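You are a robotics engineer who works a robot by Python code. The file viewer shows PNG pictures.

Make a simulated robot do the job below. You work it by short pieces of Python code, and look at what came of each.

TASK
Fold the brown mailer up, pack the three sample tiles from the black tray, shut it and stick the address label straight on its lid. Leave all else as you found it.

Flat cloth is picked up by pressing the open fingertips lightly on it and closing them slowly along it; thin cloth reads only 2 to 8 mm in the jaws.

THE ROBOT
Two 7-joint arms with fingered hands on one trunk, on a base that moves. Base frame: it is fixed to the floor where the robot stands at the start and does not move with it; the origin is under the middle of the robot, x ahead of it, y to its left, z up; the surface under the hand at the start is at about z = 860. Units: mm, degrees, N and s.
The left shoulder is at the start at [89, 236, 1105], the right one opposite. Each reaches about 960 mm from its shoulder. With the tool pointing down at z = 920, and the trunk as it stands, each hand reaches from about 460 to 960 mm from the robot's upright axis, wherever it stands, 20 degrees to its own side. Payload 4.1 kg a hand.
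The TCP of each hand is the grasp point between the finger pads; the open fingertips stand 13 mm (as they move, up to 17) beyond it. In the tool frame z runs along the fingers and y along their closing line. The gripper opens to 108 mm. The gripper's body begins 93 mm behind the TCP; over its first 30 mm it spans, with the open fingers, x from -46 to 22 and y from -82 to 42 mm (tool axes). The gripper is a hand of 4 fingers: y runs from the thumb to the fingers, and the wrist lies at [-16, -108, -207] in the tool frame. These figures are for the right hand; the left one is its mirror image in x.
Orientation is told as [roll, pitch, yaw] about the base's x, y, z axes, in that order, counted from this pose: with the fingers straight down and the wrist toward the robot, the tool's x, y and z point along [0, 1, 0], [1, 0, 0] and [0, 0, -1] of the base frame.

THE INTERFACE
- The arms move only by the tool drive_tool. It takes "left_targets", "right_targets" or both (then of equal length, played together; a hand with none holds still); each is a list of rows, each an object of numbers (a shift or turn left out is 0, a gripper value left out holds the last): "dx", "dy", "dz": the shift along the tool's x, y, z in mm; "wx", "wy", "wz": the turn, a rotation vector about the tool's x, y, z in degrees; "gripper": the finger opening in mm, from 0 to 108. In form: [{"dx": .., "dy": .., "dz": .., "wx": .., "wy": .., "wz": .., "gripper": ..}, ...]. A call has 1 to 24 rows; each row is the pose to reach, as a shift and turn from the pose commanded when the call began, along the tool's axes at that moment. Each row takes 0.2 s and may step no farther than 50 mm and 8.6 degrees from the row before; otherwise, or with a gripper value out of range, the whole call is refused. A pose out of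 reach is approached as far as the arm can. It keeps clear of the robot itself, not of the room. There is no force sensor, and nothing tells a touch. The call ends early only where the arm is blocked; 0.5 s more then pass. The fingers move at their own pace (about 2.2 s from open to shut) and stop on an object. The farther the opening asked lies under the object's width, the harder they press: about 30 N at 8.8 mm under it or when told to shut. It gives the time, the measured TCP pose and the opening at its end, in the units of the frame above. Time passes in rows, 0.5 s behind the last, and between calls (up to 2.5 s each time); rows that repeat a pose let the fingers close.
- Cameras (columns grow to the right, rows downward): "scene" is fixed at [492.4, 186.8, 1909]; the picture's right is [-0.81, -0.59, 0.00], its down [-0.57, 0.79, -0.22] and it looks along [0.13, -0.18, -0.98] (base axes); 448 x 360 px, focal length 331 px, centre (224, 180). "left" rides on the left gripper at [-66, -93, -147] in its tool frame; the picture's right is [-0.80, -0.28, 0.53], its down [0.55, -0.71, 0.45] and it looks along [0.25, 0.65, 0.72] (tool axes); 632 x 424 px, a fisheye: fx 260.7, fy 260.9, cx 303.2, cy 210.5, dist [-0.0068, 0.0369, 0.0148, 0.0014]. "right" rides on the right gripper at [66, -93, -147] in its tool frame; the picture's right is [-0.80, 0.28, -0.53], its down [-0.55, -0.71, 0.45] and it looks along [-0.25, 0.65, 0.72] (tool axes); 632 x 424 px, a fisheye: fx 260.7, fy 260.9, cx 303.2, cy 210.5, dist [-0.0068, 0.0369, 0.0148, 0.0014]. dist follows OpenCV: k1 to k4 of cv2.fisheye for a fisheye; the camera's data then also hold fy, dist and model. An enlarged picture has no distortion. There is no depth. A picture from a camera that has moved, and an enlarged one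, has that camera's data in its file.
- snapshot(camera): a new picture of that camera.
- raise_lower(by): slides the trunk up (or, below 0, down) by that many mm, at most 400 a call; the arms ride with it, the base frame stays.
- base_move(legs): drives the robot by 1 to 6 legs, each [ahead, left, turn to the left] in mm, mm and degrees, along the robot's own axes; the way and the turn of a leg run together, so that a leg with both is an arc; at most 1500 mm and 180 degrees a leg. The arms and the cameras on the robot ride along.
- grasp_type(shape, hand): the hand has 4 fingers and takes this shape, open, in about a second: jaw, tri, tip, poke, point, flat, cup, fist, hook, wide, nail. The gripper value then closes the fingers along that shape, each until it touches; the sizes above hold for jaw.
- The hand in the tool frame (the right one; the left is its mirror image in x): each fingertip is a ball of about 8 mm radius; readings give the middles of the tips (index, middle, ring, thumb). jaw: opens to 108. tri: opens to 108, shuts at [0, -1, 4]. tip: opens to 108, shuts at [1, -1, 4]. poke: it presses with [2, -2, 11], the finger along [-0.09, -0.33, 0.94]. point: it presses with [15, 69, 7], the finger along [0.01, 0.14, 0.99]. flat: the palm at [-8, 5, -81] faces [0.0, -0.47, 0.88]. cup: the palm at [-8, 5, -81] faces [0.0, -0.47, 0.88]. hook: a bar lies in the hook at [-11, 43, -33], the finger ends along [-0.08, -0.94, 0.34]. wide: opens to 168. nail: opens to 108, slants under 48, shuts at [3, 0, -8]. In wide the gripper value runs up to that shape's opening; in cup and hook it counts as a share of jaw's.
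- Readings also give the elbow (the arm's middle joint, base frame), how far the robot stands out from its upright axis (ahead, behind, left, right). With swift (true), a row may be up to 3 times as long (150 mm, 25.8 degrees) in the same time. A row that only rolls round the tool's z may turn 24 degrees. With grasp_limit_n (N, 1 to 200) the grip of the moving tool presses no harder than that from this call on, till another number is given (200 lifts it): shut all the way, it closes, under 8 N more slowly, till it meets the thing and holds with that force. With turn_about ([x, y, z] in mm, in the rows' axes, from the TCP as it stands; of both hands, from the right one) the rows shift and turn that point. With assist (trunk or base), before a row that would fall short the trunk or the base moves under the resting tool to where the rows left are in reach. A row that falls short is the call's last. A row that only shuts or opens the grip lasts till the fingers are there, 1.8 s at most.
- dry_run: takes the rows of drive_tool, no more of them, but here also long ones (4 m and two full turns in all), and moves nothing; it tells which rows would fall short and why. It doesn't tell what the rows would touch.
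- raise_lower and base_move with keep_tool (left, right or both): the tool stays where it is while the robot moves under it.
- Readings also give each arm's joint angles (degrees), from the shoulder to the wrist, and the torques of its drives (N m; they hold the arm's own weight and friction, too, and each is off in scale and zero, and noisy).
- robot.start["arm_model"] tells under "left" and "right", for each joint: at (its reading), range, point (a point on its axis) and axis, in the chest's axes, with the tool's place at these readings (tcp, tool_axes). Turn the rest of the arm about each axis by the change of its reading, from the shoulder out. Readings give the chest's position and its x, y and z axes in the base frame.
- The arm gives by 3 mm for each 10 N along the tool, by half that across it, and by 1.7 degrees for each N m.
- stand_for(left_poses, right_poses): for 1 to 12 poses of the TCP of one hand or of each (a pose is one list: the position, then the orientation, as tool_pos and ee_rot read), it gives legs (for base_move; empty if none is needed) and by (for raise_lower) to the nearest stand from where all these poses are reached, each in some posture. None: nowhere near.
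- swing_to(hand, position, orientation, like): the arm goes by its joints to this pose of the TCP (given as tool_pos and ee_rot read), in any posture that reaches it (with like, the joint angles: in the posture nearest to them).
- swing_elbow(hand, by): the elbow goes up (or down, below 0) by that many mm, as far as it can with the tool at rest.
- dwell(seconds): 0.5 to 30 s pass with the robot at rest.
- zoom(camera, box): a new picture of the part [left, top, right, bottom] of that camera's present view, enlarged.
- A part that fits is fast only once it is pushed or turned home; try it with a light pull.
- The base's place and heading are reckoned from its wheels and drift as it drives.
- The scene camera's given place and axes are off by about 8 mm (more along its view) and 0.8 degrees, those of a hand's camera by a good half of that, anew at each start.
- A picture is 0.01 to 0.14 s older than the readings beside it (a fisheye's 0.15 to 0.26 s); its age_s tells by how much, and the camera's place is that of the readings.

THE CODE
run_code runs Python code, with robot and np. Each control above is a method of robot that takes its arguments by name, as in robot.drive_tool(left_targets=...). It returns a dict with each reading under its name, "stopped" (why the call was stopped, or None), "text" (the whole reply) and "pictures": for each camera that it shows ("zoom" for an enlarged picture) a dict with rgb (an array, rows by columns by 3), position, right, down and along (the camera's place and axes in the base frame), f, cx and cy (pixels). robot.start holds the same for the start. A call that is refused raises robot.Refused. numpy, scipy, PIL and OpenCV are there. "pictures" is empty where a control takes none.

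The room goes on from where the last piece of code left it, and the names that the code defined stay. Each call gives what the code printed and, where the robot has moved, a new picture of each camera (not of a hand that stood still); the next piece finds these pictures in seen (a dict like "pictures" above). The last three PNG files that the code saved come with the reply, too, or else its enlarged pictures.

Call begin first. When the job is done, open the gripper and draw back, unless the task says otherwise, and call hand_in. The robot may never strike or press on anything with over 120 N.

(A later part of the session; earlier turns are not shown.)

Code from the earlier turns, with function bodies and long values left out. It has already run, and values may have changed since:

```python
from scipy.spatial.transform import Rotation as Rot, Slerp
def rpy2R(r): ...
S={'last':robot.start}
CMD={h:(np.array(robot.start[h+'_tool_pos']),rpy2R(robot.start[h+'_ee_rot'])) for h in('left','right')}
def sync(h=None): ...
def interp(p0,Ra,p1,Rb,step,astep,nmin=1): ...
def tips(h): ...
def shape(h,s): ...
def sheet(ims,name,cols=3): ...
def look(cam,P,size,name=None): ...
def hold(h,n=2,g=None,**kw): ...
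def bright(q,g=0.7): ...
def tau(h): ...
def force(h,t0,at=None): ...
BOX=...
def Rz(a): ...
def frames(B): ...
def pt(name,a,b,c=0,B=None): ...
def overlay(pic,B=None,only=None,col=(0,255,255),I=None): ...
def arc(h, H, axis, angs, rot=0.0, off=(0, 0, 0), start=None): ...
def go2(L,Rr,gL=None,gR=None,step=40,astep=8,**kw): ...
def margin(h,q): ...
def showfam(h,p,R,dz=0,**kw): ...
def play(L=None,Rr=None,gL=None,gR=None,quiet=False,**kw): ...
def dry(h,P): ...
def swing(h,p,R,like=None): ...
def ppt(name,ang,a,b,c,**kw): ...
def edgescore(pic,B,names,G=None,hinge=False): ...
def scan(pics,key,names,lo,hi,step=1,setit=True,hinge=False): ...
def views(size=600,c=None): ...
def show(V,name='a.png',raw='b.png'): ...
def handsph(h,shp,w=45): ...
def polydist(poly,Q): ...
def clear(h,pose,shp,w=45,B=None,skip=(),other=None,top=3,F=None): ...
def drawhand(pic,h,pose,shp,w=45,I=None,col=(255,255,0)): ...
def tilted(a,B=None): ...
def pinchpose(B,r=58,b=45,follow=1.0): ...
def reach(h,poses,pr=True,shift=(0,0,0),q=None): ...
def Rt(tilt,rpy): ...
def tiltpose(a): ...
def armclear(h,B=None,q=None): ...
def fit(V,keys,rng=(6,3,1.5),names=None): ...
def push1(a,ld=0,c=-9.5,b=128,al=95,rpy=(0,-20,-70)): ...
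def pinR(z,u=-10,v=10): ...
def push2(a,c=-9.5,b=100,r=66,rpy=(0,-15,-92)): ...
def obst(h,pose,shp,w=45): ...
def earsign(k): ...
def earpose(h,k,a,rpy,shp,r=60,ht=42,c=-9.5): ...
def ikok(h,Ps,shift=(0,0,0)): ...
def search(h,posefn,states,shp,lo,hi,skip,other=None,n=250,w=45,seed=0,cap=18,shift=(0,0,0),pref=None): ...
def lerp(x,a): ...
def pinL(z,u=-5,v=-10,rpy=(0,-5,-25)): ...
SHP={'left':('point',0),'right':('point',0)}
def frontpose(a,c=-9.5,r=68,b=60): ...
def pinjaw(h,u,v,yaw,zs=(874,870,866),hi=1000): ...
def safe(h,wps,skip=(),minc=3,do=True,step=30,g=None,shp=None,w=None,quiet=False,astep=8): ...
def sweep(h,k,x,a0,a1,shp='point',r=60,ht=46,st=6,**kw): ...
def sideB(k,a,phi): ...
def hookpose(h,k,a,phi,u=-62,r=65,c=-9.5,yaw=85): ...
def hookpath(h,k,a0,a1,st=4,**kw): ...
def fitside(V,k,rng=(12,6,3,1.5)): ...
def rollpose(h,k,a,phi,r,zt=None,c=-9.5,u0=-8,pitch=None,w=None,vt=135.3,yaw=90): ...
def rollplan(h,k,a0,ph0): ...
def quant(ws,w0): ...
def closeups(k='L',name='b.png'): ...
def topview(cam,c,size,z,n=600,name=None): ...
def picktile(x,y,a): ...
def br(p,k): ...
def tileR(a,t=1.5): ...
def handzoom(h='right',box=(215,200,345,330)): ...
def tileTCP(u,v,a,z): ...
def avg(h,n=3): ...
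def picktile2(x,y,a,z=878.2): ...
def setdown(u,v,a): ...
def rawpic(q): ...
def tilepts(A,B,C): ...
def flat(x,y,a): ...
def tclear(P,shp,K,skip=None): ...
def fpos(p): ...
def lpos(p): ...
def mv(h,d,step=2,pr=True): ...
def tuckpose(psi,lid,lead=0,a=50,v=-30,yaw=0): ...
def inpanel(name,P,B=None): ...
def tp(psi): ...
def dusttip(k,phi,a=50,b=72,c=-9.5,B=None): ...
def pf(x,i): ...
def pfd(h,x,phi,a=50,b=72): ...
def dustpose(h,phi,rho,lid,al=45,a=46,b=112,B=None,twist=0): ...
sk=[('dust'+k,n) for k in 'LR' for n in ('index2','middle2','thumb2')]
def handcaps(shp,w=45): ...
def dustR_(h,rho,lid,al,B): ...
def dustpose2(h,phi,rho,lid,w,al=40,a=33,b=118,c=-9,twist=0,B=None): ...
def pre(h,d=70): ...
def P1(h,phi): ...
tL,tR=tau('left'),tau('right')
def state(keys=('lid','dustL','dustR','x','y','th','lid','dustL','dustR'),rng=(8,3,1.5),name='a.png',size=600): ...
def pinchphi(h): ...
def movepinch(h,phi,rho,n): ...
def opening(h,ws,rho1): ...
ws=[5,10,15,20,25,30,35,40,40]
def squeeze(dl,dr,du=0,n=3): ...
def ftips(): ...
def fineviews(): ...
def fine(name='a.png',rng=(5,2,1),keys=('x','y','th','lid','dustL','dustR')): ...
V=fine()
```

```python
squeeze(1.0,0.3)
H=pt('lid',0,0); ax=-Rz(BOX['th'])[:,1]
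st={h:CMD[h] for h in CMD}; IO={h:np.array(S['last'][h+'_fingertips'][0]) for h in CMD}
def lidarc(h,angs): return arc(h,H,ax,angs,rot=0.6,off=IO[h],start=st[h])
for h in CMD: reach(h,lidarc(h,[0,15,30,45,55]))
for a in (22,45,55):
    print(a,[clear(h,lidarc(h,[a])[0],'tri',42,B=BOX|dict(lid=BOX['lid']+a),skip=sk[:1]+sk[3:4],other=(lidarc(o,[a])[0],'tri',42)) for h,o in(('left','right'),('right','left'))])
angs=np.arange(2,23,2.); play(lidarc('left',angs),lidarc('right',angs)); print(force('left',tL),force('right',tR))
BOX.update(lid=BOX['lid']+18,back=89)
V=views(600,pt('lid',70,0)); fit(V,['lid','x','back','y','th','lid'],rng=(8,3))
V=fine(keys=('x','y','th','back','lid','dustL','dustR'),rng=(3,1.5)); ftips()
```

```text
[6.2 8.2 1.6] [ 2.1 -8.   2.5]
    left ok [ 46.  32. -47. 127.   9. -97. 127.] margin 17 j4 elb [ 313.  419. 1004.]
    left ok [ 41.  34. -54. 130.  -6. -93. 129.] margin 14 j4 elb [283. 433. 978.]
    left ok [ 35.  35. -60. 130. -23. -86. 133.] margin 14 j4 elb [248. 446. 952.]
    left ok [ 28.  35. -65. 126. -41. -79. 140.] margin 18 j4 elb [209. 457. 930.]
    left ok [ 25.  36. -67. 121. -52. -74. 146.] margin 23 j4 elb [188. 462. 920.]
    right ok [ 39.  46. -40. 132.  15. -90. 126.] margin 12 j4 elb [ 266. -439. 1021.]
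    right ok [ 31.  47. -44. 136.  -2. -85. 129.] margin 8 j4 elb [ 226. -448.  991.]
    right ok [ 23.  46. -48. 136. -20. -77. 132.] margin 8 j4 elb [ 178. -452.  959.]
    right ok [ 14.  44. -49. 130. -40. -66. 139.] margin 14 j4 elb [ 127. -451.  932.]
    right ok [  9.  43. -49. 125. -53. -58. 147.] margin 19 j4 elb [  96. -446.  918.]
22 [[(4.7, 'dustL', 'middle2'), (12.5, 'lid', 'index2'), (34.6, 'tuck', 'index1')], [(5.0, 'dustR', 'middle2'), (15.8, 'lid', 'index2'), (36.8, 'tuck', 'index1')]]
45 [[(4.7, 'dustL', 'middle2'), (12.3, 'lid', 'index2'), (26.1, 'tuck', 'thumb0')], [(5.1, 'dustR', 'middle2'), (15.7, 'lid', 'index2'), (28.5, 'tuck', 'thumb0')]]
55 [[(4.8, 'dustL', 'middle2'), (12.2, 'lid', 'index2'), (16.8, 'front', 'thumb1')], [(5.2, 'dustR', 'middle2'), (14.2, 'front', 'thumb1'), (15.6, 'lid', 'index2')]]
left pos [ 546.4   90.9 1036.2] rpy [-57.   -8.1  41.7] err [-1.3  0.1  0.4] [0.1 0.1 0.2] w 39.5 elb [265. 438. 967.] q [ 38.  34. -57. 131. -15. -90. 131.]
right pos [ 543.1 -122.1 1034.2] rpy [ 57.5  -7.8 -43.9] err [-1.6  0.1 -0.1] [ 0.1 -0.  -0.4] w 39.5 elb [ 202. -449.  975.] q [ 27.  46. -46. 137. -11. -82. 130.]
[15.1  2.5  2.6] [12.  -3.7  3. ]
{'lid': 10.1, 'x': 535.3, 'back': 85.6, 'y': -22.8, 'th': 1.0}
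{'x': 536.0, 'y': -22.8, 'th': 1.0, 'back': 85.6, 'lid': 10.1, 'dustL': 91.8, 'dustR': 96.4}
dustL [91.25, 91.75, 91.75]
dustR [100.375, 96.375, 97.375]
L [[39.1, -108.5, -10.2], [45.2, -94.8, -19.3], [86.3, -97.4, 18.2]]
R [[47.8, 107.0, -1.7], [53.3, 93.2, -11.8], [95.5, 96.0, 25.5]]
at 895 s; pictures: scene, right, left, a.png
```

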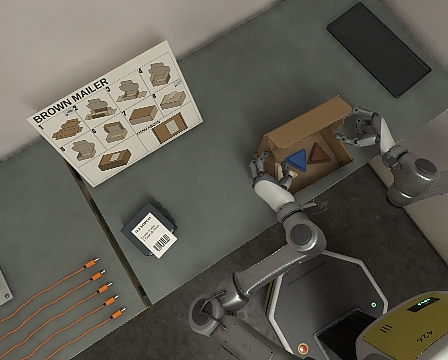

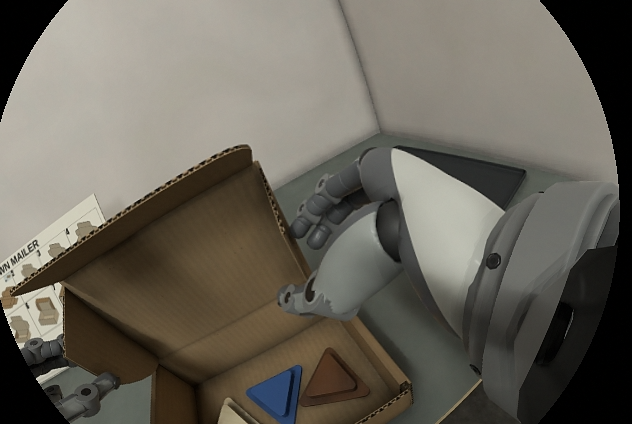

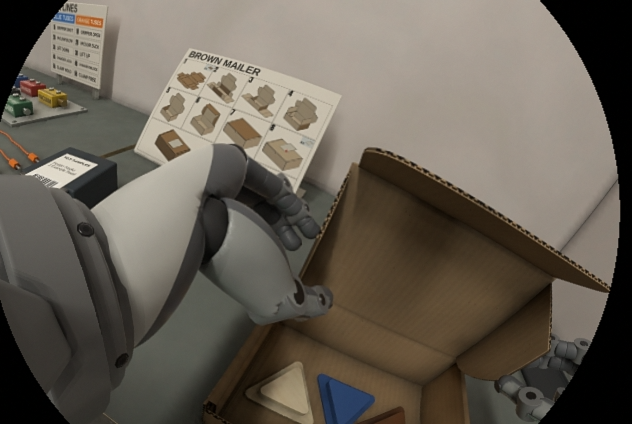

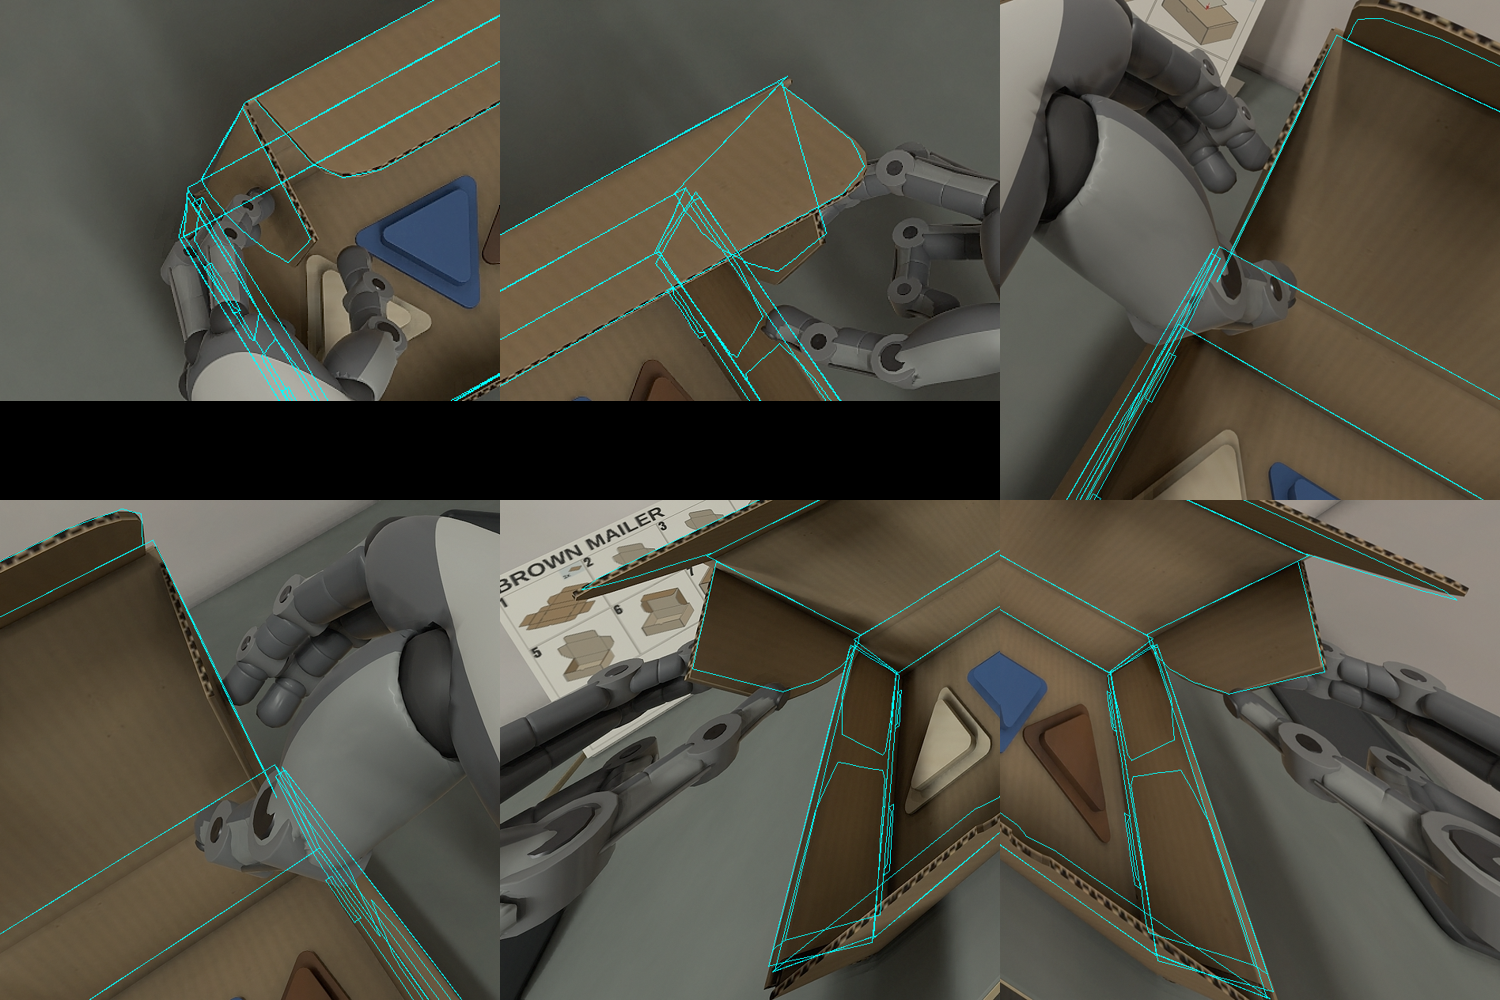

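```python
squeeze(-6,-8,8,n=4); squeeze(-20,-22,10,n=6)
go2((CMD['left'][0]-CMD['left'][1][:,2]*70+[0,15,0],None),(CMD['right'][0]-CMD['right'][1][:,2]*70+[0,-15,0],None),step=15)
BOX.update(dustL=57,dustR=61,lid=4,back=86.5)
V=state(keys=('x','y','th','lid','back','tuck','dustL','dustR','x','lid'),rng=(8,3,1.5))
```

```text
[12.7  1.6  1.6] [11.4 -2.3  2.9]
[12.8  0.   2.4] [11.8 -0.2  2.5]
left pos [ 523.3  172.8 1074.2] rpy [-56.8  -8.2  41.6] err [1.  0.2 0.7] [0.3 0.1 0.1] w 38.7 elb [ 226.  517. 1001.] q [ 33.  47. -49. 142.  -7. -89. 130.]
right pos [ 518.9 -206.8 1072.3] rpy [ 57.7  -8.  -43.9] err [ 0.  -0.7  0.6] [ 0.1 -0.3 -0.4] w 40.4 elb [ 155. -561. 1151.] q [ 32.  78. -56. 144.  -6. -69. 154.]
{'x': 533.8, 'y': -21.3, 'th': 0.5, 'lid': 4.0, 'back': 86.5, 'tuck': 58.6, 'dustL': 66.9, 'dustR': 73.5}
at 901 s; pictures: scene, right, left, a.png
```

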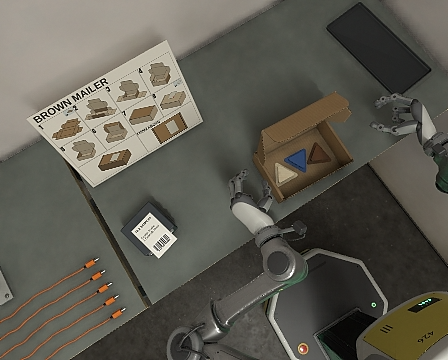

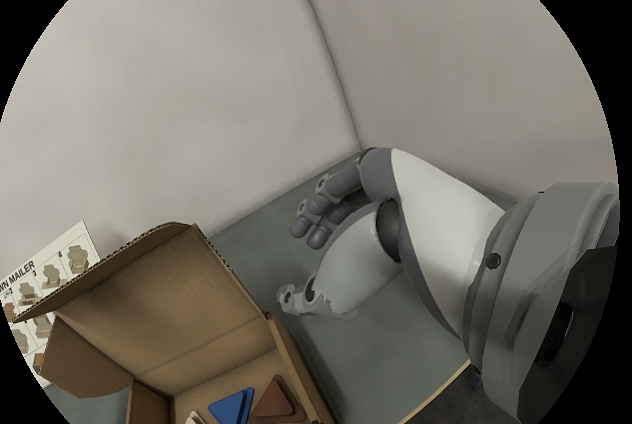

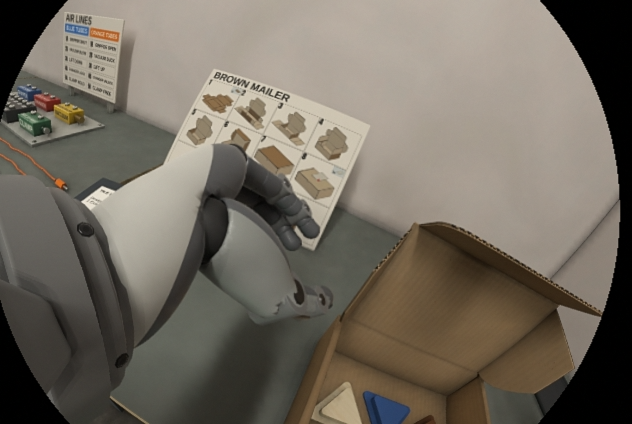

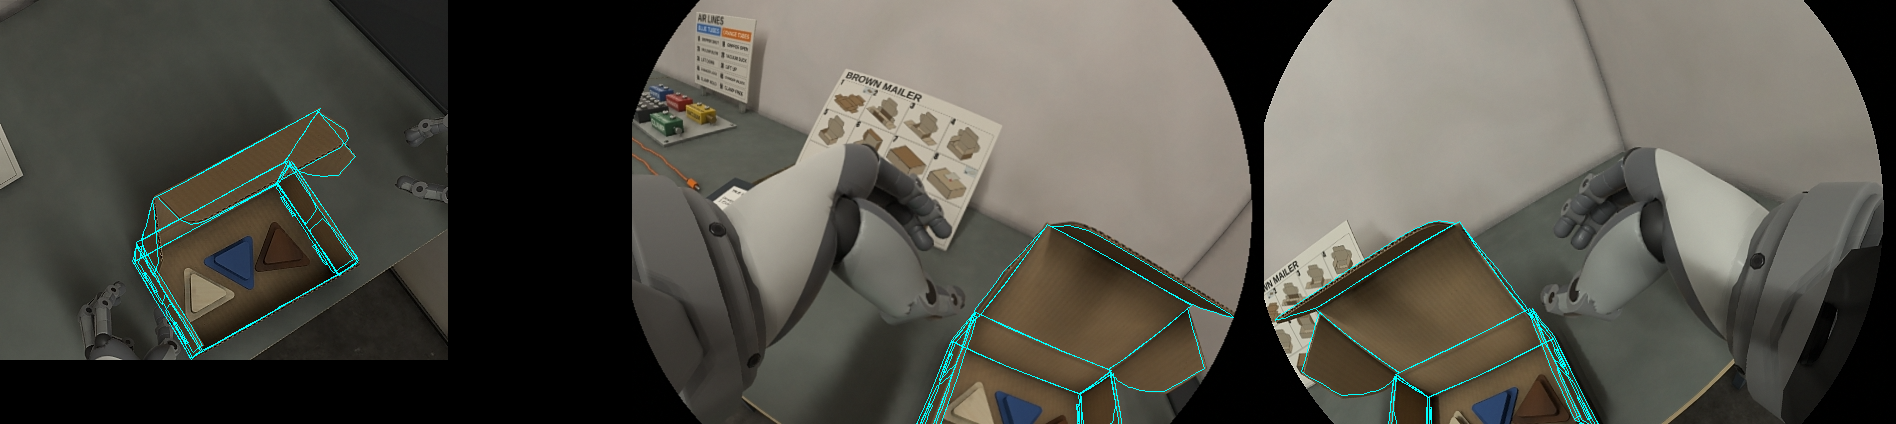

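```python
def cornerpose(h,B,x,w=None,lift=0):
    # x: a_t, v_t, a_f, b_f, spin about the thumb-index line (0: fingers point along the lid's normal, to the back)
    k='R' if h=='right' else 'L'; s=1 if k=='L' else -1
    I=pt('tuck',x[0],s*x[1],-8.5-lift,B); T=pt('dust'+k,x[2],-s*x[3],-8.5,B); d=I-T; L=np.linalg.norm(d)
    w=w or L-16.5; Ii=np.array([-s*9,8+w/2,4.]); Ti=np.array([-s*(1-8*w/108),-8.5-w/2,2.8]); dt=Ii-Ti; dt/=np.linalg.norm(dt); d/=L
    en=frames(B)['lid'][:3,2]; z=-en; z=z-(z@d)*d; z/=np.linalg.norm(z); z=Rot.from_rotvec(d*np.radians(-s*x[4])).apply(z)
    zt=np.array([0,0,1.]); zt-=(zt@dt)*dt; zt/=np.linalg.norm(zt)
    R=np.c_[d,z,np.cross(d,z)]@np.c_[dt,zt,np.cross(dt,zt)].T
    return (T-R@Ti,R),w
BT=BOX|dict(x=590,y=-12,th=0)
def cstate(t,B=None): return (B or BT)|dict(lid=t,back=86.5+min(t/37,1)*3.5,tuck=59+11*min(t/37,1),dustL=93,dustR=93)
ts=[4,20,35,50]
skc=[('tuck','index2'),('dustR','thumb2'),('dustL','thumb2')]
for x in ([22,70,48,118,0],[22,70,48,118,20],[22,70,48,118,-20],[22,70,48,118,40],[22,70,48,118,-40]):
    for dsp in (0,):
        Ps=[cornerpose('right',cstate(t),x) for t in ts]; Qs=[cornerpose('left',cstate(t),x) for t in ts]
        print(x,'w',[round(p[1]) for p in Ps],'z',Ps[0][0][1][:,2],Ps[-1][0][1][:,2],[clear('right',P[0],'jaw',P[1],B=cstate(t),skip=skc,other=(Q[0],'jaw',Q[1]),top=1)[0] for P,Q,t in zip(Ps,Qs,ts)])
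        reach('right',[P[0] for P in Ps],q=[45,50,-45,115,20,-85,80])
```

```text
[22, 70, 48, 118, 0] w [69, 67, 66, 66] z [ 0.9 -0.2 -0.3] [ 0.8 -0.2  0.5] [(-7.5, 'tuck', 'index0'), (-6.3, 'dustR', 'thumb1'), (-14.1, 'table', 'cam'), (-40.0, 'table', 'wrist')]
    right ok [ 51.  50. -72. 113. -46. -71.  72.] margin 31 j4 elb [ 299. -439. 1077.]
    right ok [ 44.  48. -75. 106. -74. -77.  82.] margin 38 j4 elb [ 277. -436. 1038.]
    right ok [ 41.  44. -77.  94. -95. -87.  91.] margin 28 j6 elb [ 269. -418. 1007.]
    right ok [  40.   38.  -77.   79. -109.  -99.   98.] margin 16 j6 elb [ 270. -385.  980.]
[22, 70, 48, 118, 20] w [69, 67, 66, 66] z [ 0.9  0.  -0.5] [0.9 0.  0.4] [(-1.2, 'dustR', 'thumb1'), (-0.9, 'dustR', 'thumb1'), (-0.6, 'dustR', 'thumb1'), (-28.0, 'table', 'cam')]
    right ok [ 42.  54. -56. 117. -33. -47.  71.] margin 27 j4 elb [ 259. -471. 1064.]
    right ok [ 28.  49. -49. 112. -71. -42.  86.] margin 32 j4 elb [ 203. -463.  992.]
    right ok [  23.   47.  -49.  104. -105.  -51.  107.] margin 40 j4 elb [ 179. -457.  969.]
    right ok [  23.   43.  -52.   92. -124.  -67.  116.] margin 40 j5 elb [ 182. -436.  951.]
[22, 70, 48, 118, -20] w [69, 67, 66, 66] z [ 0.9 -0.5 -0. ] [ 0.6 -0.5  0.7] [(-19.4, 'other cam', 'cam'), (-15.2, 'front', 'cam'), (-46.7, 'table', 'wrist'), (-54.0, 'table', 'wrist')]
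    right ok [ 58.  43. -85. 103. -54. -91.  69.] margin 24 j6 elb [ 341. -389. 1087.]
    right ok [  55.   40.  -89.   94.  -74. -101.   75.] margin 14 j6 elb [ 332. -376. 1054.]
    right ok [  52.   34.  -91.   80.  -88. -112.   81.] margin 3 j6 elb [ 327. -349. 1023.]
    right ok [  43.   27.  -77.   63. -109. -115.   90.] margin 0 j6 elb [ 295. -317.  964.]
[22, 70, 48, 118, 40] w [69, 67, 66, 66] z [ 0.7  0.3 -0.6] [0.9 0.3 0.1] [(3.3, 'dustR', 'thumb1'), (3.5, 'dustR', 'thumb1'), (3.7, 'dustR', 'thumb1'), (-6.7, 'table', 'cam')]
    right ok [ 38.  57. -46. 116.  -7. -27.  62.] margin 28 j4 elb [ 239. -487. 1065.]
    right ok [ 19.  42. -30. 115. -36. -13.  58.] margin 29 j4 elb [ 162. -440.  944.]
    right ok [  4.  14. -10. 109. -54.  20.  44.] margin 35 j4 elb [  75. -291.  842.]
    right ok [  0.  -1.  -1.  99. -47.  46.  20.] margin 22 j2 elb [  49. -201.  829.]
[22, 70, 48, 118, -40] w [69, 67, 66, 66] z [ 0.7 -0.7  0.2] [ 0.3 -0.7  0.7] [(-85.6, 'other wrist', 'wrist'), (-78.9, 'other wrist', 'wrist'), (-72.6, 'other wrist', 'wrist'), (-71.7, 'other wrist', 'wrist')]
    right ok [  65.   35.  -96.   89.  -56. -108.   65.] margin 7 j6 elb [ 372. -330. 1095.]
    right ok [  58.   31.  -92.   77.  -76. -115.   69.] margin 0 j6 elb [ 354. -316. 1045.]
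    right ok [  46.   24.  -74.   62. -103. -115.   77.] margin 0 j6 elb [ 313. -292.  974.]
    right NO [  34.    9.  -34.   46. -142. -115.   98.] margin 0 j6 elb [ 258. -221.  910.]
at 901 s; pictures: none, as the robot has not moved
```

```python
r=robot.base_move(legs=[[-60,0,0]]); S['last']=r; print(r['stopped'],r['robot x, y, heading']); sync('left'); sync('right')
go2(([500,190,1090],rpy2R([-30,-25,0])),([500,-225,1090],rpy2R([30,-25,0])),step=20)
for h in CMD: shape(h,'jaw'); hold(h,2,66,quiet=True,grasp_limit_n=200); SHP[h]=('jaw',66); print(S['last'][h+'_fingertips'])
V=state(keys=('x','y','th','lid','back','tuck','dustL','dustR','x','lid'),rng=(4,2,1))
ts=[4,20,35,50]
for sp in ([50,55,62,70],[60,65,70,80],[70,75,80,85]):
    Ps=[cornerpose('right',cstate(t,BOX),[22,70,48,118,s_],w=66) for t,s_ in zip(ts,sp)]; Qs=[cornerpose('left',cstate(t,BOX),[22,70,48,118,s_],w=66) for t,s_ in zip(ts,sp)]
    print(sp,'z',Ps[0][0][1][:,2],Ps[-1][0][1][:,2],[clear('right',P[0],'jaw',P[1],B=cstate(t,BOX),skip=skc,other=(Q[0],'jaw',Q[1]),top=2) for P,Q,t in zip(Ps,Qs,ts)],[obst('left',Q[0],'jaw',66) for Q in Qs])
    reach('right',[P[0] for P in Ps]); reach('left',[P[0] for P in Qs])
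```

```text
None [-82.7, 139.1, -24.7]
left pos [ 499.7  189.  1089. ] rpy [-30.  -25.2   0.1] err [-0.3 -1.  -1. ] [ 0.  -0.2  0.1] w 38.7 elb [ 155.  596. 1141.] q [ 44.  69. -51. 135.  17. -50.  97.]
right pos [ 498.6 -224.5 1090.4] rpy [ 29.8 -25.1   0.1] err [-1.4  0.5  0.4] [-0.2 -0.1  0. ] w 40.4 elb [  82. -570. 1251.] q [ 46.  91. -63. 129.   5. -24. 116.]
left jaw [[-8.6, 59.5, 4.4], [8.9, 60.7, 3.8], [27.5, 55.9, 0.9], [6.9, -60.7, 1.9]] 105.5
[[-7.9, 41.7, 3.7], [9.4, 40.8, 4.5], [27.1, 40.9, 0.1], [4.0, -40.9, 3.3]]
right jaw [[8.9, 61.1, 4.0], [-9.6, 61.0, 3.6], [-28.5, 53.3, 0.4], [-6.6, -60.8, 2.0]] 105.4
[[8.3, 41.0, 3.7], [-9.2, 41.0, 4.3], [-28.3, 40.5, -0.1], [-4.3, -40.8, 1.7]]
{'x': 534.0, 'y': -20.1, 'th': 0.5, 'lid': 3.2, 'back': 86.5, 'tuck': 59.8, 'dustL': 71.6, 'dustR': 77.2}
[50, 55, 62, 70] z [ 0.6  0.4 -0.7] [ 0.8  0.6 -0.2] [[(4.8, 'tuck', 'middle2'), (5.7, 'dustR', 'thumb1')], [(4.8, 'tuck', 'middle2'), (6.7, 'dustR', 'thumb1')], [(4.1, 'tuck', 'middle2'), (6.5, 'lid', 'middle2')], [(2.7, 'tuck', 'middle2'), (4.4, 'lid', 'middle2')]] [np.float64(221.86525711743263), np.float64(186.90463775217904), np.float64(155.7198621289098), np.float64(127.24703252661524)]
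    right ok [ 48.  66. -57. 106. -25.  -9.  96.] margin 38 j4 elb [ 185. -511. 1137.]
    right ok [ 24.  52. -31. 108. -44.   3.  87.] margin 36 j4 elb [ 122. -483. 1002.]
    right ok [ 12.  34. -14. 104. -50.  26.  70.] margin 40 j4 elb [  67. -409.  906.]
    right ok [  8.  26.  -9.  99. -47.  44.  53.] margin 45 j4 elb [  46. -367.  876.]
    left ok [ 52.  51. -60. 111.  -7. -28.  73.] margin 33 j4 elb [ 240.  512. 1095.]
    left ok [ 35.  44. -47. 112. -31. -16.  70.] margin 32 j4 elb [181. 502. 999.]
    left ok [ 20.  32. -32. 108. -47.   7.  63.] margin 36 j4 elb [110. 452. 909.]
    left ok [ 12.  22. -23. 102. -49.  29.  49.] margin 42 j4 elb [ 66. 400. 868.]
[60, 65, 70, 80] z [ 0.5  0.5 -0.7] [ 0.6  0.7 -0.3] [[(3.7, 'tuck', 'middle2'), (6.9, 'lid', 'middle2')], [(3.3, 'tuck', 'middle2'), (5.7, 'lid', 'middle2')], [(2.7, 'tuck', 'middle2'), (4.4, 'lid', 'middle2')], [(0.8, 'tuck', 'middle2'), (2.0, 'lid', 'middle2')]] [np.float64(203.7001320870474), np.float64(165.75210857939618), np.float64(136.42799578650656), np.float64(100.50772494421335)]
    right ok [ 48.  66. -56. 101. -19.   4.  97.] margin 43 j4 elb [ 189. -509. 1139.]
    right ok [ 28.  56. -35. 105. -28.  11.  81.] margin 39 j4 elb [ 136. -496. 1032.]
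    right ok [ 16.  45. -24. 104. -33.  24.  65.] margin 40 j4 elb [  89. -458.  954.]
    right ok [ 13.  40. -20.  98. -33.  41.  53.] margin 46 j4 elb [  74. -436.  928.]
    left ok [ 54.  53. -61. 108.   4. -17.  71.] margin 36 j4 elb [ 240.  521. 1112.]
    left ok [ 38.  48. -49. 111. -14.  -8.  65.] margin 33 j4 elb [ 189.  515. 1022.]
    left ok [ 25.  39. -39. 109. -27.   6.  54.] margin 35 j4 elb [135. 489. 949.]
    left ok [ 20.  36. -36. 103. -29.  23.  45.] margin 41 j4 elb [110. 474. 924.]
[70, 75, 80, 85] z [ 0.3  0.6 -0.7] [ 0.6  0.7 -0.4] [[(2.3, 'tuck', 'middle2'), (4.4, 'lid', 'middle2')], [(1.6, 'tuck', 'middle2'), (3.3, 'lid', 'middle2')], [(0.8, 'tuck', 'middle2'), (2.0, 'lid', 'middle2')], [(-0.3, 'tuck', 'middle2'), (0.8, 'lid', 'middle2')]] [np.float64(186.91759401599546), np.float64(147.48801729299475), np.float64(115.64090946265114), np.float64(88.89931243723126)]
    right ok [ 51.  65. -58.  95. -12.  16.  97.] margin 49 j4 elb [ 200. -503. 1146.]
    right ok [ 34.  60. -42. 101. -16.  20.  79.] margin 43 j4 elb [ 154. -505. 1067.]
    right ok [ 23.  53. -33. 102. -20.  29.  64.] margin 42 j4 elb [ 116. -489. 1006.]
    right ok [ 17.  47. -29.  98. -23.  40.  50.] margin 46 j4 elb [  91. -469.  966.]
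    left ok [ 59.  56. -66. 104.  16.  -5.  70.] margin 40 j4 elb [ 246.  525. 1141.]
    left ok [ 43.  52. -53. 109.   2.   0.  60.] margin 35 j4 elb [ 203.  529. 1060.]
    left ok [ 32.  47. -47. 109.  -8.  10.  49.] margin 35 j4 elb [ 164.  520. 1002.]
    left ok [ 26.  43. -44. 105. -14.  21.  37.] margin 39 j4 elb [134. 507. 964.]
at 909 s; pictures: scene, right, left, a.png
```

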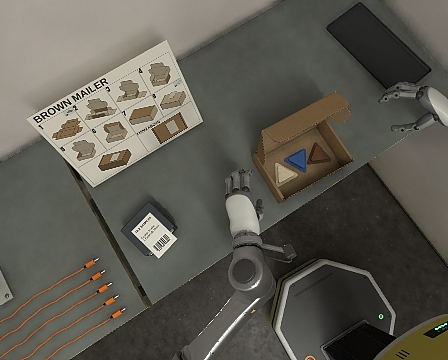

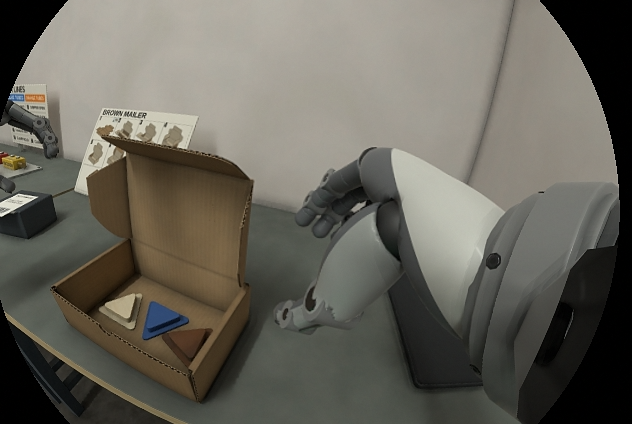

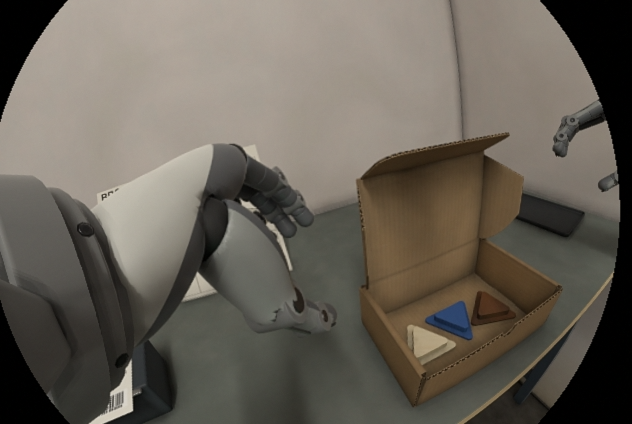

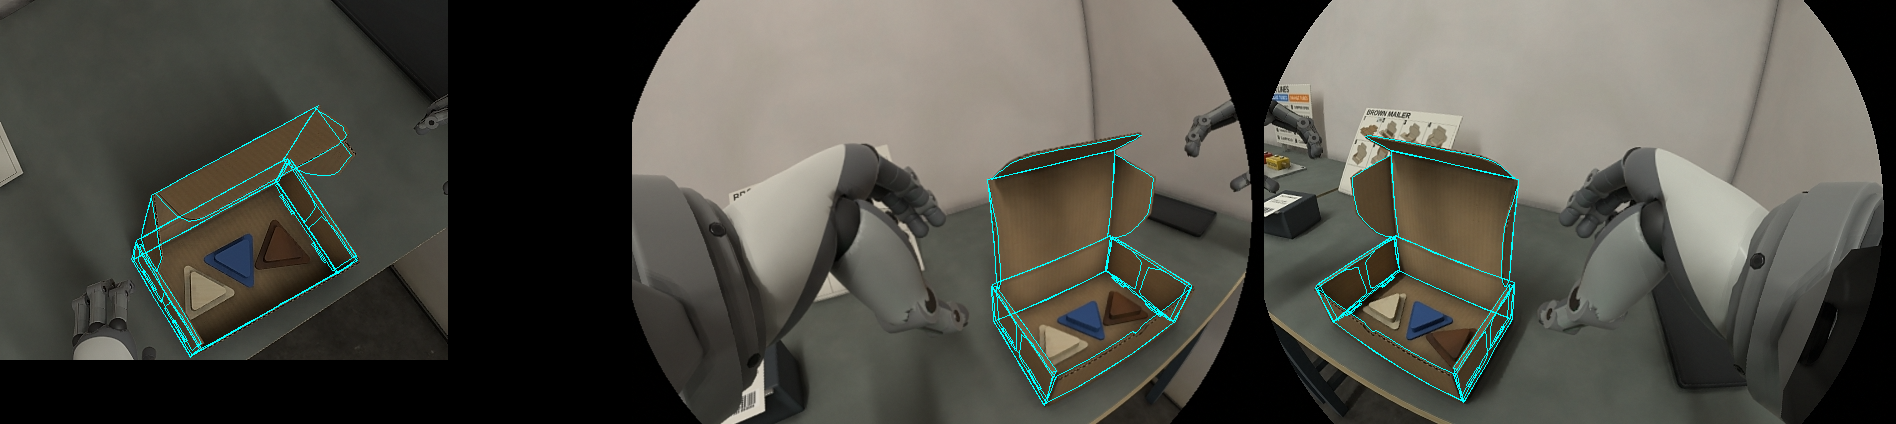

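```python
BR=dict(BOX)
def cs(t,phi=93): return BR|dict(lid=t,back=86.5+min(max(t-3,0)/30,1)*3.5,tuck=60+10*min(max(t-3,0)/34,1),dustL=phi,dustR=phi)
def CP(h,t,phi=93): return cornerpose(h,cs(t,phi),[24,70,48,118,np.interp(t,[3,20,35,50],[50,55,62,70])],w=66)[0]
sg={'left':1,'right':-1}
for h in CMD:
    p,R=CP(h,3.2); safe(h,[(p+[-25,sg[h]*80,30],R),(p+[0,sg[h]*28,7],R)],step=25)
tL,tR=tau('left'),tau('right')
ftips(); print(inpanel('tuck',tips('left')[:2]),inpanel('tuck',tips('right')[:2]))
go2(*[(CP(h,3.2)[0]+[0,0,4],None) for h in('left','right')],step=3); print(force('left',tL),force('right',tR))
BOX.update(dustL=92,dustR=92)
def ctips():
    for h,k in(('left','L'),('right','R')): print(k,'thumb',inpanel('dust'+k,tips(h))[3].round(1),'index,middle on tuck',inpanel('tuck',tips(h))[:2].round(1).tolist())
V=fine(keys=('x','y','th','lid','dustL','dustR'),rng=(5,2,1)); ctips()
```

```text
path left clear ((3.5, 'tuck', 'index2'), 17) of 18 block 210 ik margin 12 elbow 592
left pos [ 586.6  107.7 1099.2] rpy [  6.6 -47.5 -44.7] err [-0.5 -0.2  1. ] [-0.2  0.1  0.1] w 65.2 elb [ 224.  533. 1102.] q [ 51.  55. -57. 113.  -3. -24.  71.]
path right clear ((3.3, 'tuck', 'index2'), 17) of 18 block 537 ik margin 19 elbow 570
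right pos [ 587.4 -148.8 1097.2] rpy [ -7.3 -47.4  46.4] err [-1.6 -1.7 -1. ] [-0.2 -0.2  0. ] w 64.9 elb [ 166. -522. 1138.] q [ 44.  69. -52. 106. -23.  -4.  94.]
L [[10.7, -185.7, 20.1], [4.3, -185.9, 4.0], [56.3, -126.1, -16.3]]
R [[15.4, 183.2, 17.7], [6.8, 184.4, 2.5], [57.0, 125.3, -24.3]]
[[ 27.7  99.6 -14.8]
 [ 18.1 112.8 -20.6]] [[  28.5 -101.4  -11.5]
 [  19.  -114.4  -18.3]]
left pos [ 587.4   80.8 1095.1] rpy [  6.7 -47.3 -44.8] err [ 0.2  0.9 -0.1] [-0.   0.2  0.1] w 65.9 elb [ 239.  512. 1095.] q [ 52.  51. -58. 112.  -4. -28.  70.]
right pos [ 587.7 -120.5 1095.4] rpy [ -7.5 -47.4  46.4] err [-1.3 -1.5  0.2] [-0.3 -0.3 -0.1] w 68.2 elb [ 181. -516. 1143.] q [ 48.  67. -56. 107. -22.  -8.  94.]
[-3.5  5.5  0.3] [ 0.3 -0.6 -0.4]
{'x': 533.5, 'y': -21.1, 'th': 0.5, 'lid': 3.2, 'dustL': 93.5, 'dustR': 86.5}
dustL [84.0, 94.0, 91.0]
dustR [90.5, 92.5, 86.5]
L thumb [  46.6 -122.1  -10.3] index,middle on tuck [[24.8, 73.7, -11.8], [15.2, 86.9, -17.7]]
R thumb [ 49.1 122.   -2.9] index,middle on tuck [[26.7, -72.1, -10.4], [17.2, -85.1, -17.3]]
at 916 s; pictures: scene, right, left, a.png
```

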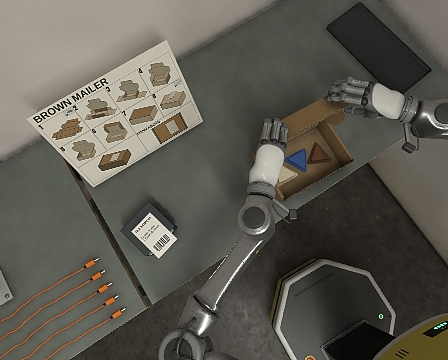

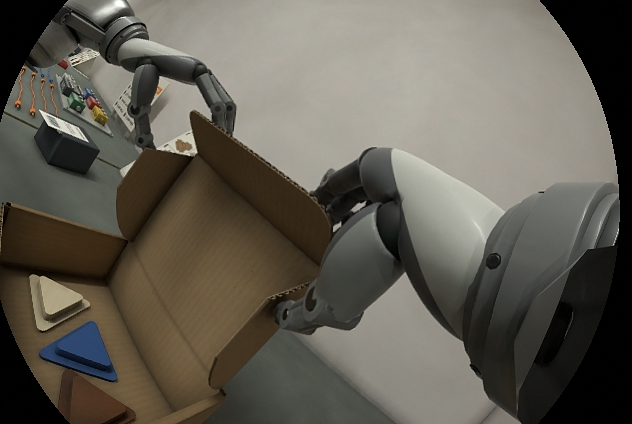

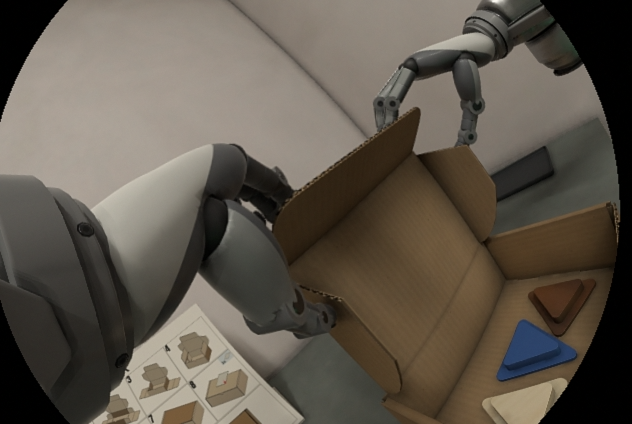

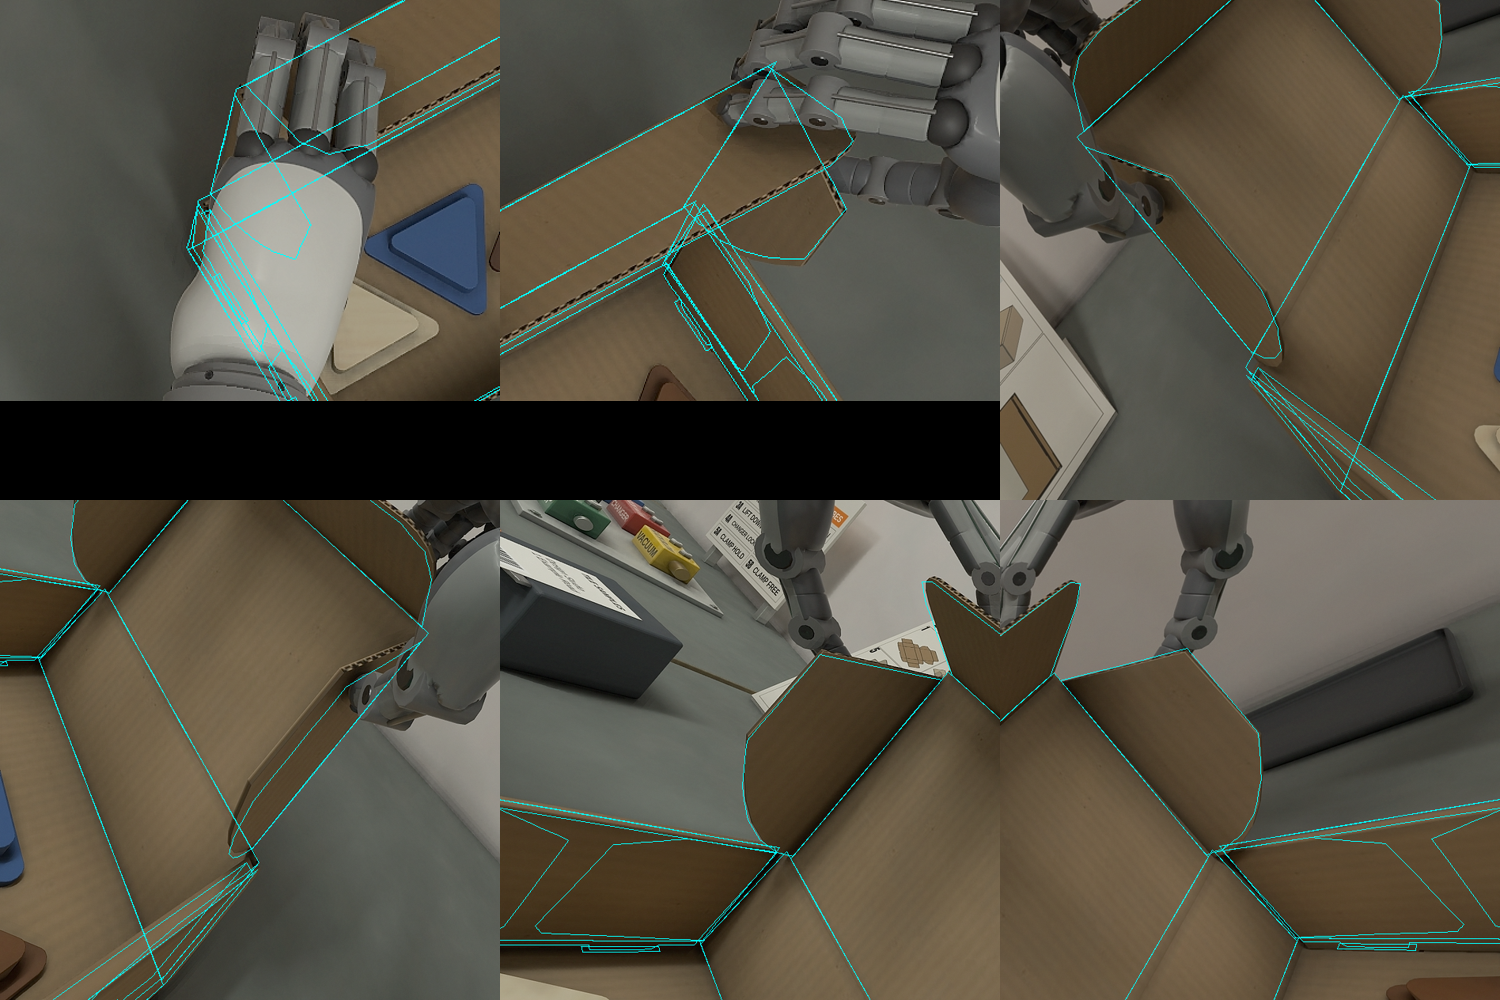

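```python
tt=np.arange(3.2,22.1,1.9)
play([CP('left',t) for t in tt],[CP('right',t) for t in tt]); print(force('left',tL),force('right',tR))
BOX.update({k:cs(21)[k] for k in('lid','back','tuck')},dustL=93,dustR=93)
V=views(600,pt('lid',70,0)); fit(V,['lid','x','back','tuck','y','th','lid'],rng=(6,2))
V=fine(keys=('x','y','th','back','lid','tuck','dustL','dustR'),rng=(2,1)); ctips()
```

```text
left pos [ 538.3   80.9 1072. ] rpy [ 29.1 -57.2 -66.8] err [ 1.3  1.8 -0.2] [-0.1 -0.   0.2] w 67.7 elb [174. 500. 983.] q [ 33.  43. -45. 113. -26. -15.  63.]
right pos [ 537.3 -119.9 1072.4] rpy [-29.5 -57.   68.1] err [-1.5 -0.8  0.2] [-0.2 -0.1 -0.3] w 57.9 elb [ 114. -482.  998.] q [ 23.  52. -30. 109. -37.   4.  78.]
[4.4 3.2 3.2] [9.7 2.  4.5]
{'lid': 19.0, 'x': 532.5, 'back': 88.6, 'tuck': 67.3, 'y': -21.6, 'th': 0.5}
{'x': 532.0, 'y': -21.1, 'th': 0.1, 'back': 88.6, 'lid': 19.0, 'tuck': 69.0, 'dustL': 92.5, 'dustR': 92.5}
dustL [100.5, 94.0, 87.5]
dustR [84.5, 96.0, 90.5]
L thumb [  47.9 -115.2  -10.9] index,middle on tuck [[24.3, 73.1, -7.8], [11.8, 86.1, -13.4]]
R thumb [ 47.4 120.8  -4.3] index,middle on tuck [[24.5, -69.9, -5.9], [14.5, -86.9, -9.5]]
at 921 s; pictures: scene, right, left, a.png
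```

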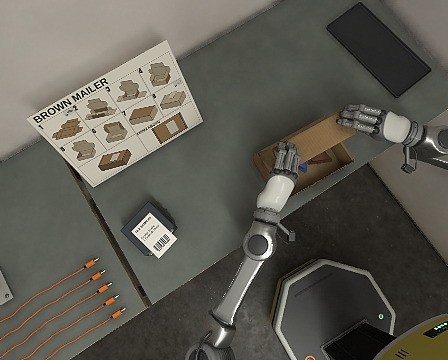

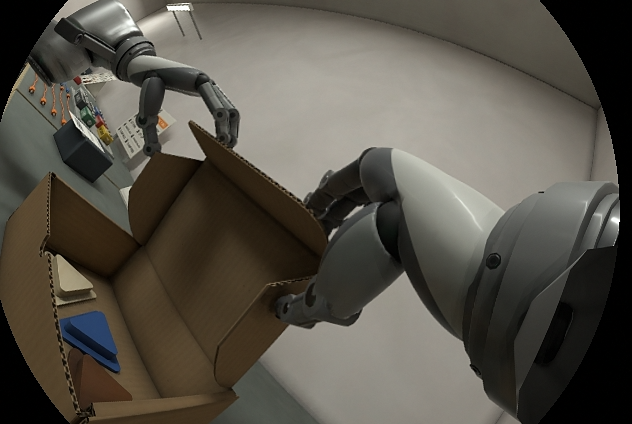

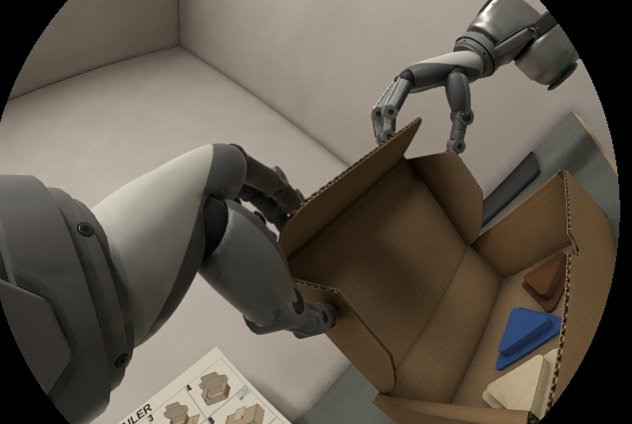

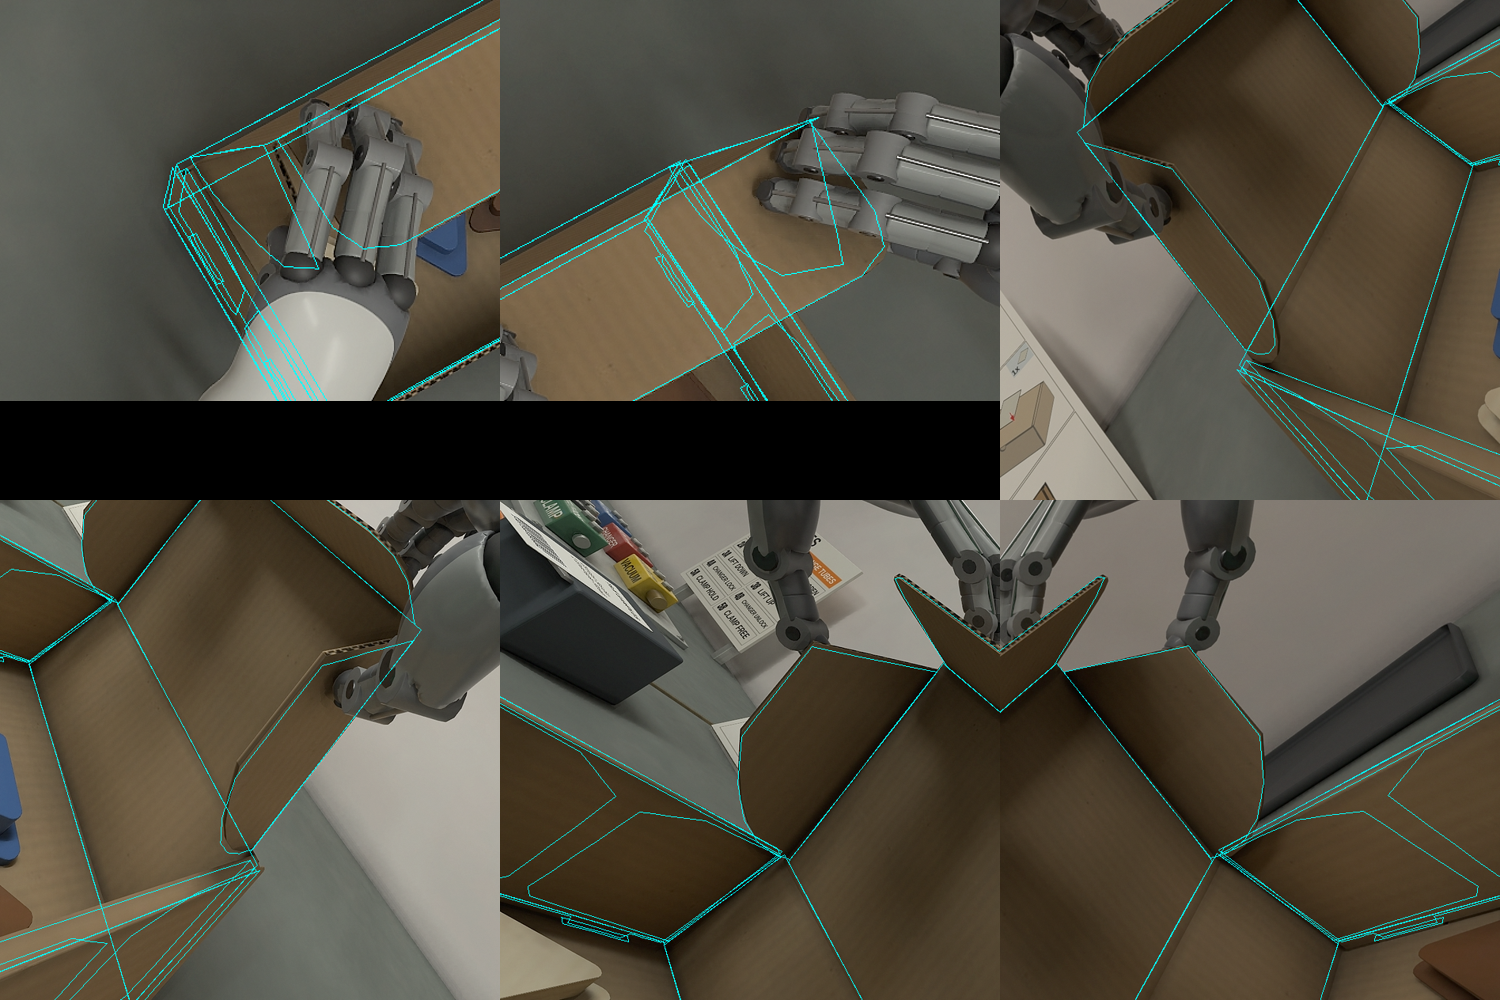

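```python
for t0_,t1_,nm in ((24,37,'a.png'),(39,53,'b.png')):
    tt=np.arange(t0_,t1_+.1,2.)
    play([CP('left',t) for t in tt],[CP('right',t) for t in tt]); print(force('left',tL),force('right',tR))
    BOX.update(lid=tt[-1]-3,back=89.5,tuck=72)
    V=views(600,pt('lid',70,0)); fit(V,['lid','x','back','tuck','y','th','lid'],rng=(6,2))
    V=fine(nm,keys=('x','y','th','back','lid','tuck','dustL','dustR'),rng=(2,1)); ctips()
    if BOX['lid']<tt[-1]-9: break
```

```text
left pos [ 499.    77.3 1042.6] rpy [ 54.2 -58.5 -94. ] err [-1.1 -0.9  0. ] [-0.2 -0.3  0.2] w 66.5 elb [103. 451. 906.] q [ 19.  32. -33. 109. -36.   7.  50.]
right pos [ 499.2 -120.3 1043.3] rpy [-54.3 -58.5  95.4] err [-2.7 -1.3  0.7] [ 0.2 -0.3  0.1] w 59.7 elb [  62. -415.  908.] q [ 11.  36. -16. 105. -43.  26.  62.]
[5.3 4.8 4.8] [10.2 -3.6  5.5]
{'lid': 36.0, 'x': 531.5, 'back': 89.5, 'tuck': 67.5, 'y': -21.1, 'th': 0.5}
{'x': 532.0, 'y': -22.6, 'th': 0.5, 'back': 89.5, 'lid': 36.0, 'tuck': 69.0, 'dustL': 93.2, 'dustR': 89.5}
dustL [97.75, 93.25, 90.25]
dustR [96.0, 95.0, 89.0]
L thumb [  48.  -116.8   -9.6] index,middle on tuck [[24.7, 71.7, -9.0], [11.5, 82.5, -12.9]]
R thumb [ 47.4 122.   -2. ] index,middle on tuck [[25.8, -68.1, -7.1], [13.9, -84.0, -9.8]]
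left pos [ 476.8   77.3 1004.7] rpy [  74.1  -53.3 -115.9] err [ 0.9 -0.7 -0.1] [-0.1 -0.   0.3] w 63.4 elb [ 63. 411. 870.] q [ 12.  24. -26. 102. -40.  29.  37.]
right pos [ 476.  -120.6 1005.6] rpy [-74.2 -53.  117.1] err [-1.7 -1.4  0.8] [-0.1 -0.2 -0.3] w 60.4 elb [  37. -378.  876.] q [  8.  28. -12.  99. -41.  45.  44.]
[7.2 8.9 4.2] [ 9.3 -7.   5.5]
{'lid': 52.0, 'x': 530.5, 'back': 89.5, 'tuck': 71.0, 'y': -21.1, 'th': 0.5}
{'x': 530.2, 'y': -20.6, 'th': 0.5, 'back': 89.5, 'lid': 52.0, 'tuck': 73.0, 'dustL': 93.8, 'dustR': 89.0}
dustL [97.25, 96.25, 92.25]
dustR [87.5, 95.5, 89.0]
L thumb [  47.5 -115.3   -7.5] index,middle on tuck [[22.7, 69.3, -5.9], [9.8, 81.0, -5.6]]
R thumb [ 48.1 118.4  -4.8] index,middle on tuck [[25.5, -69.9, -6.0], [10.9, -82.8, -8.5]]
at 927 s; pictures: scene, right, left, a.png, b.png
```

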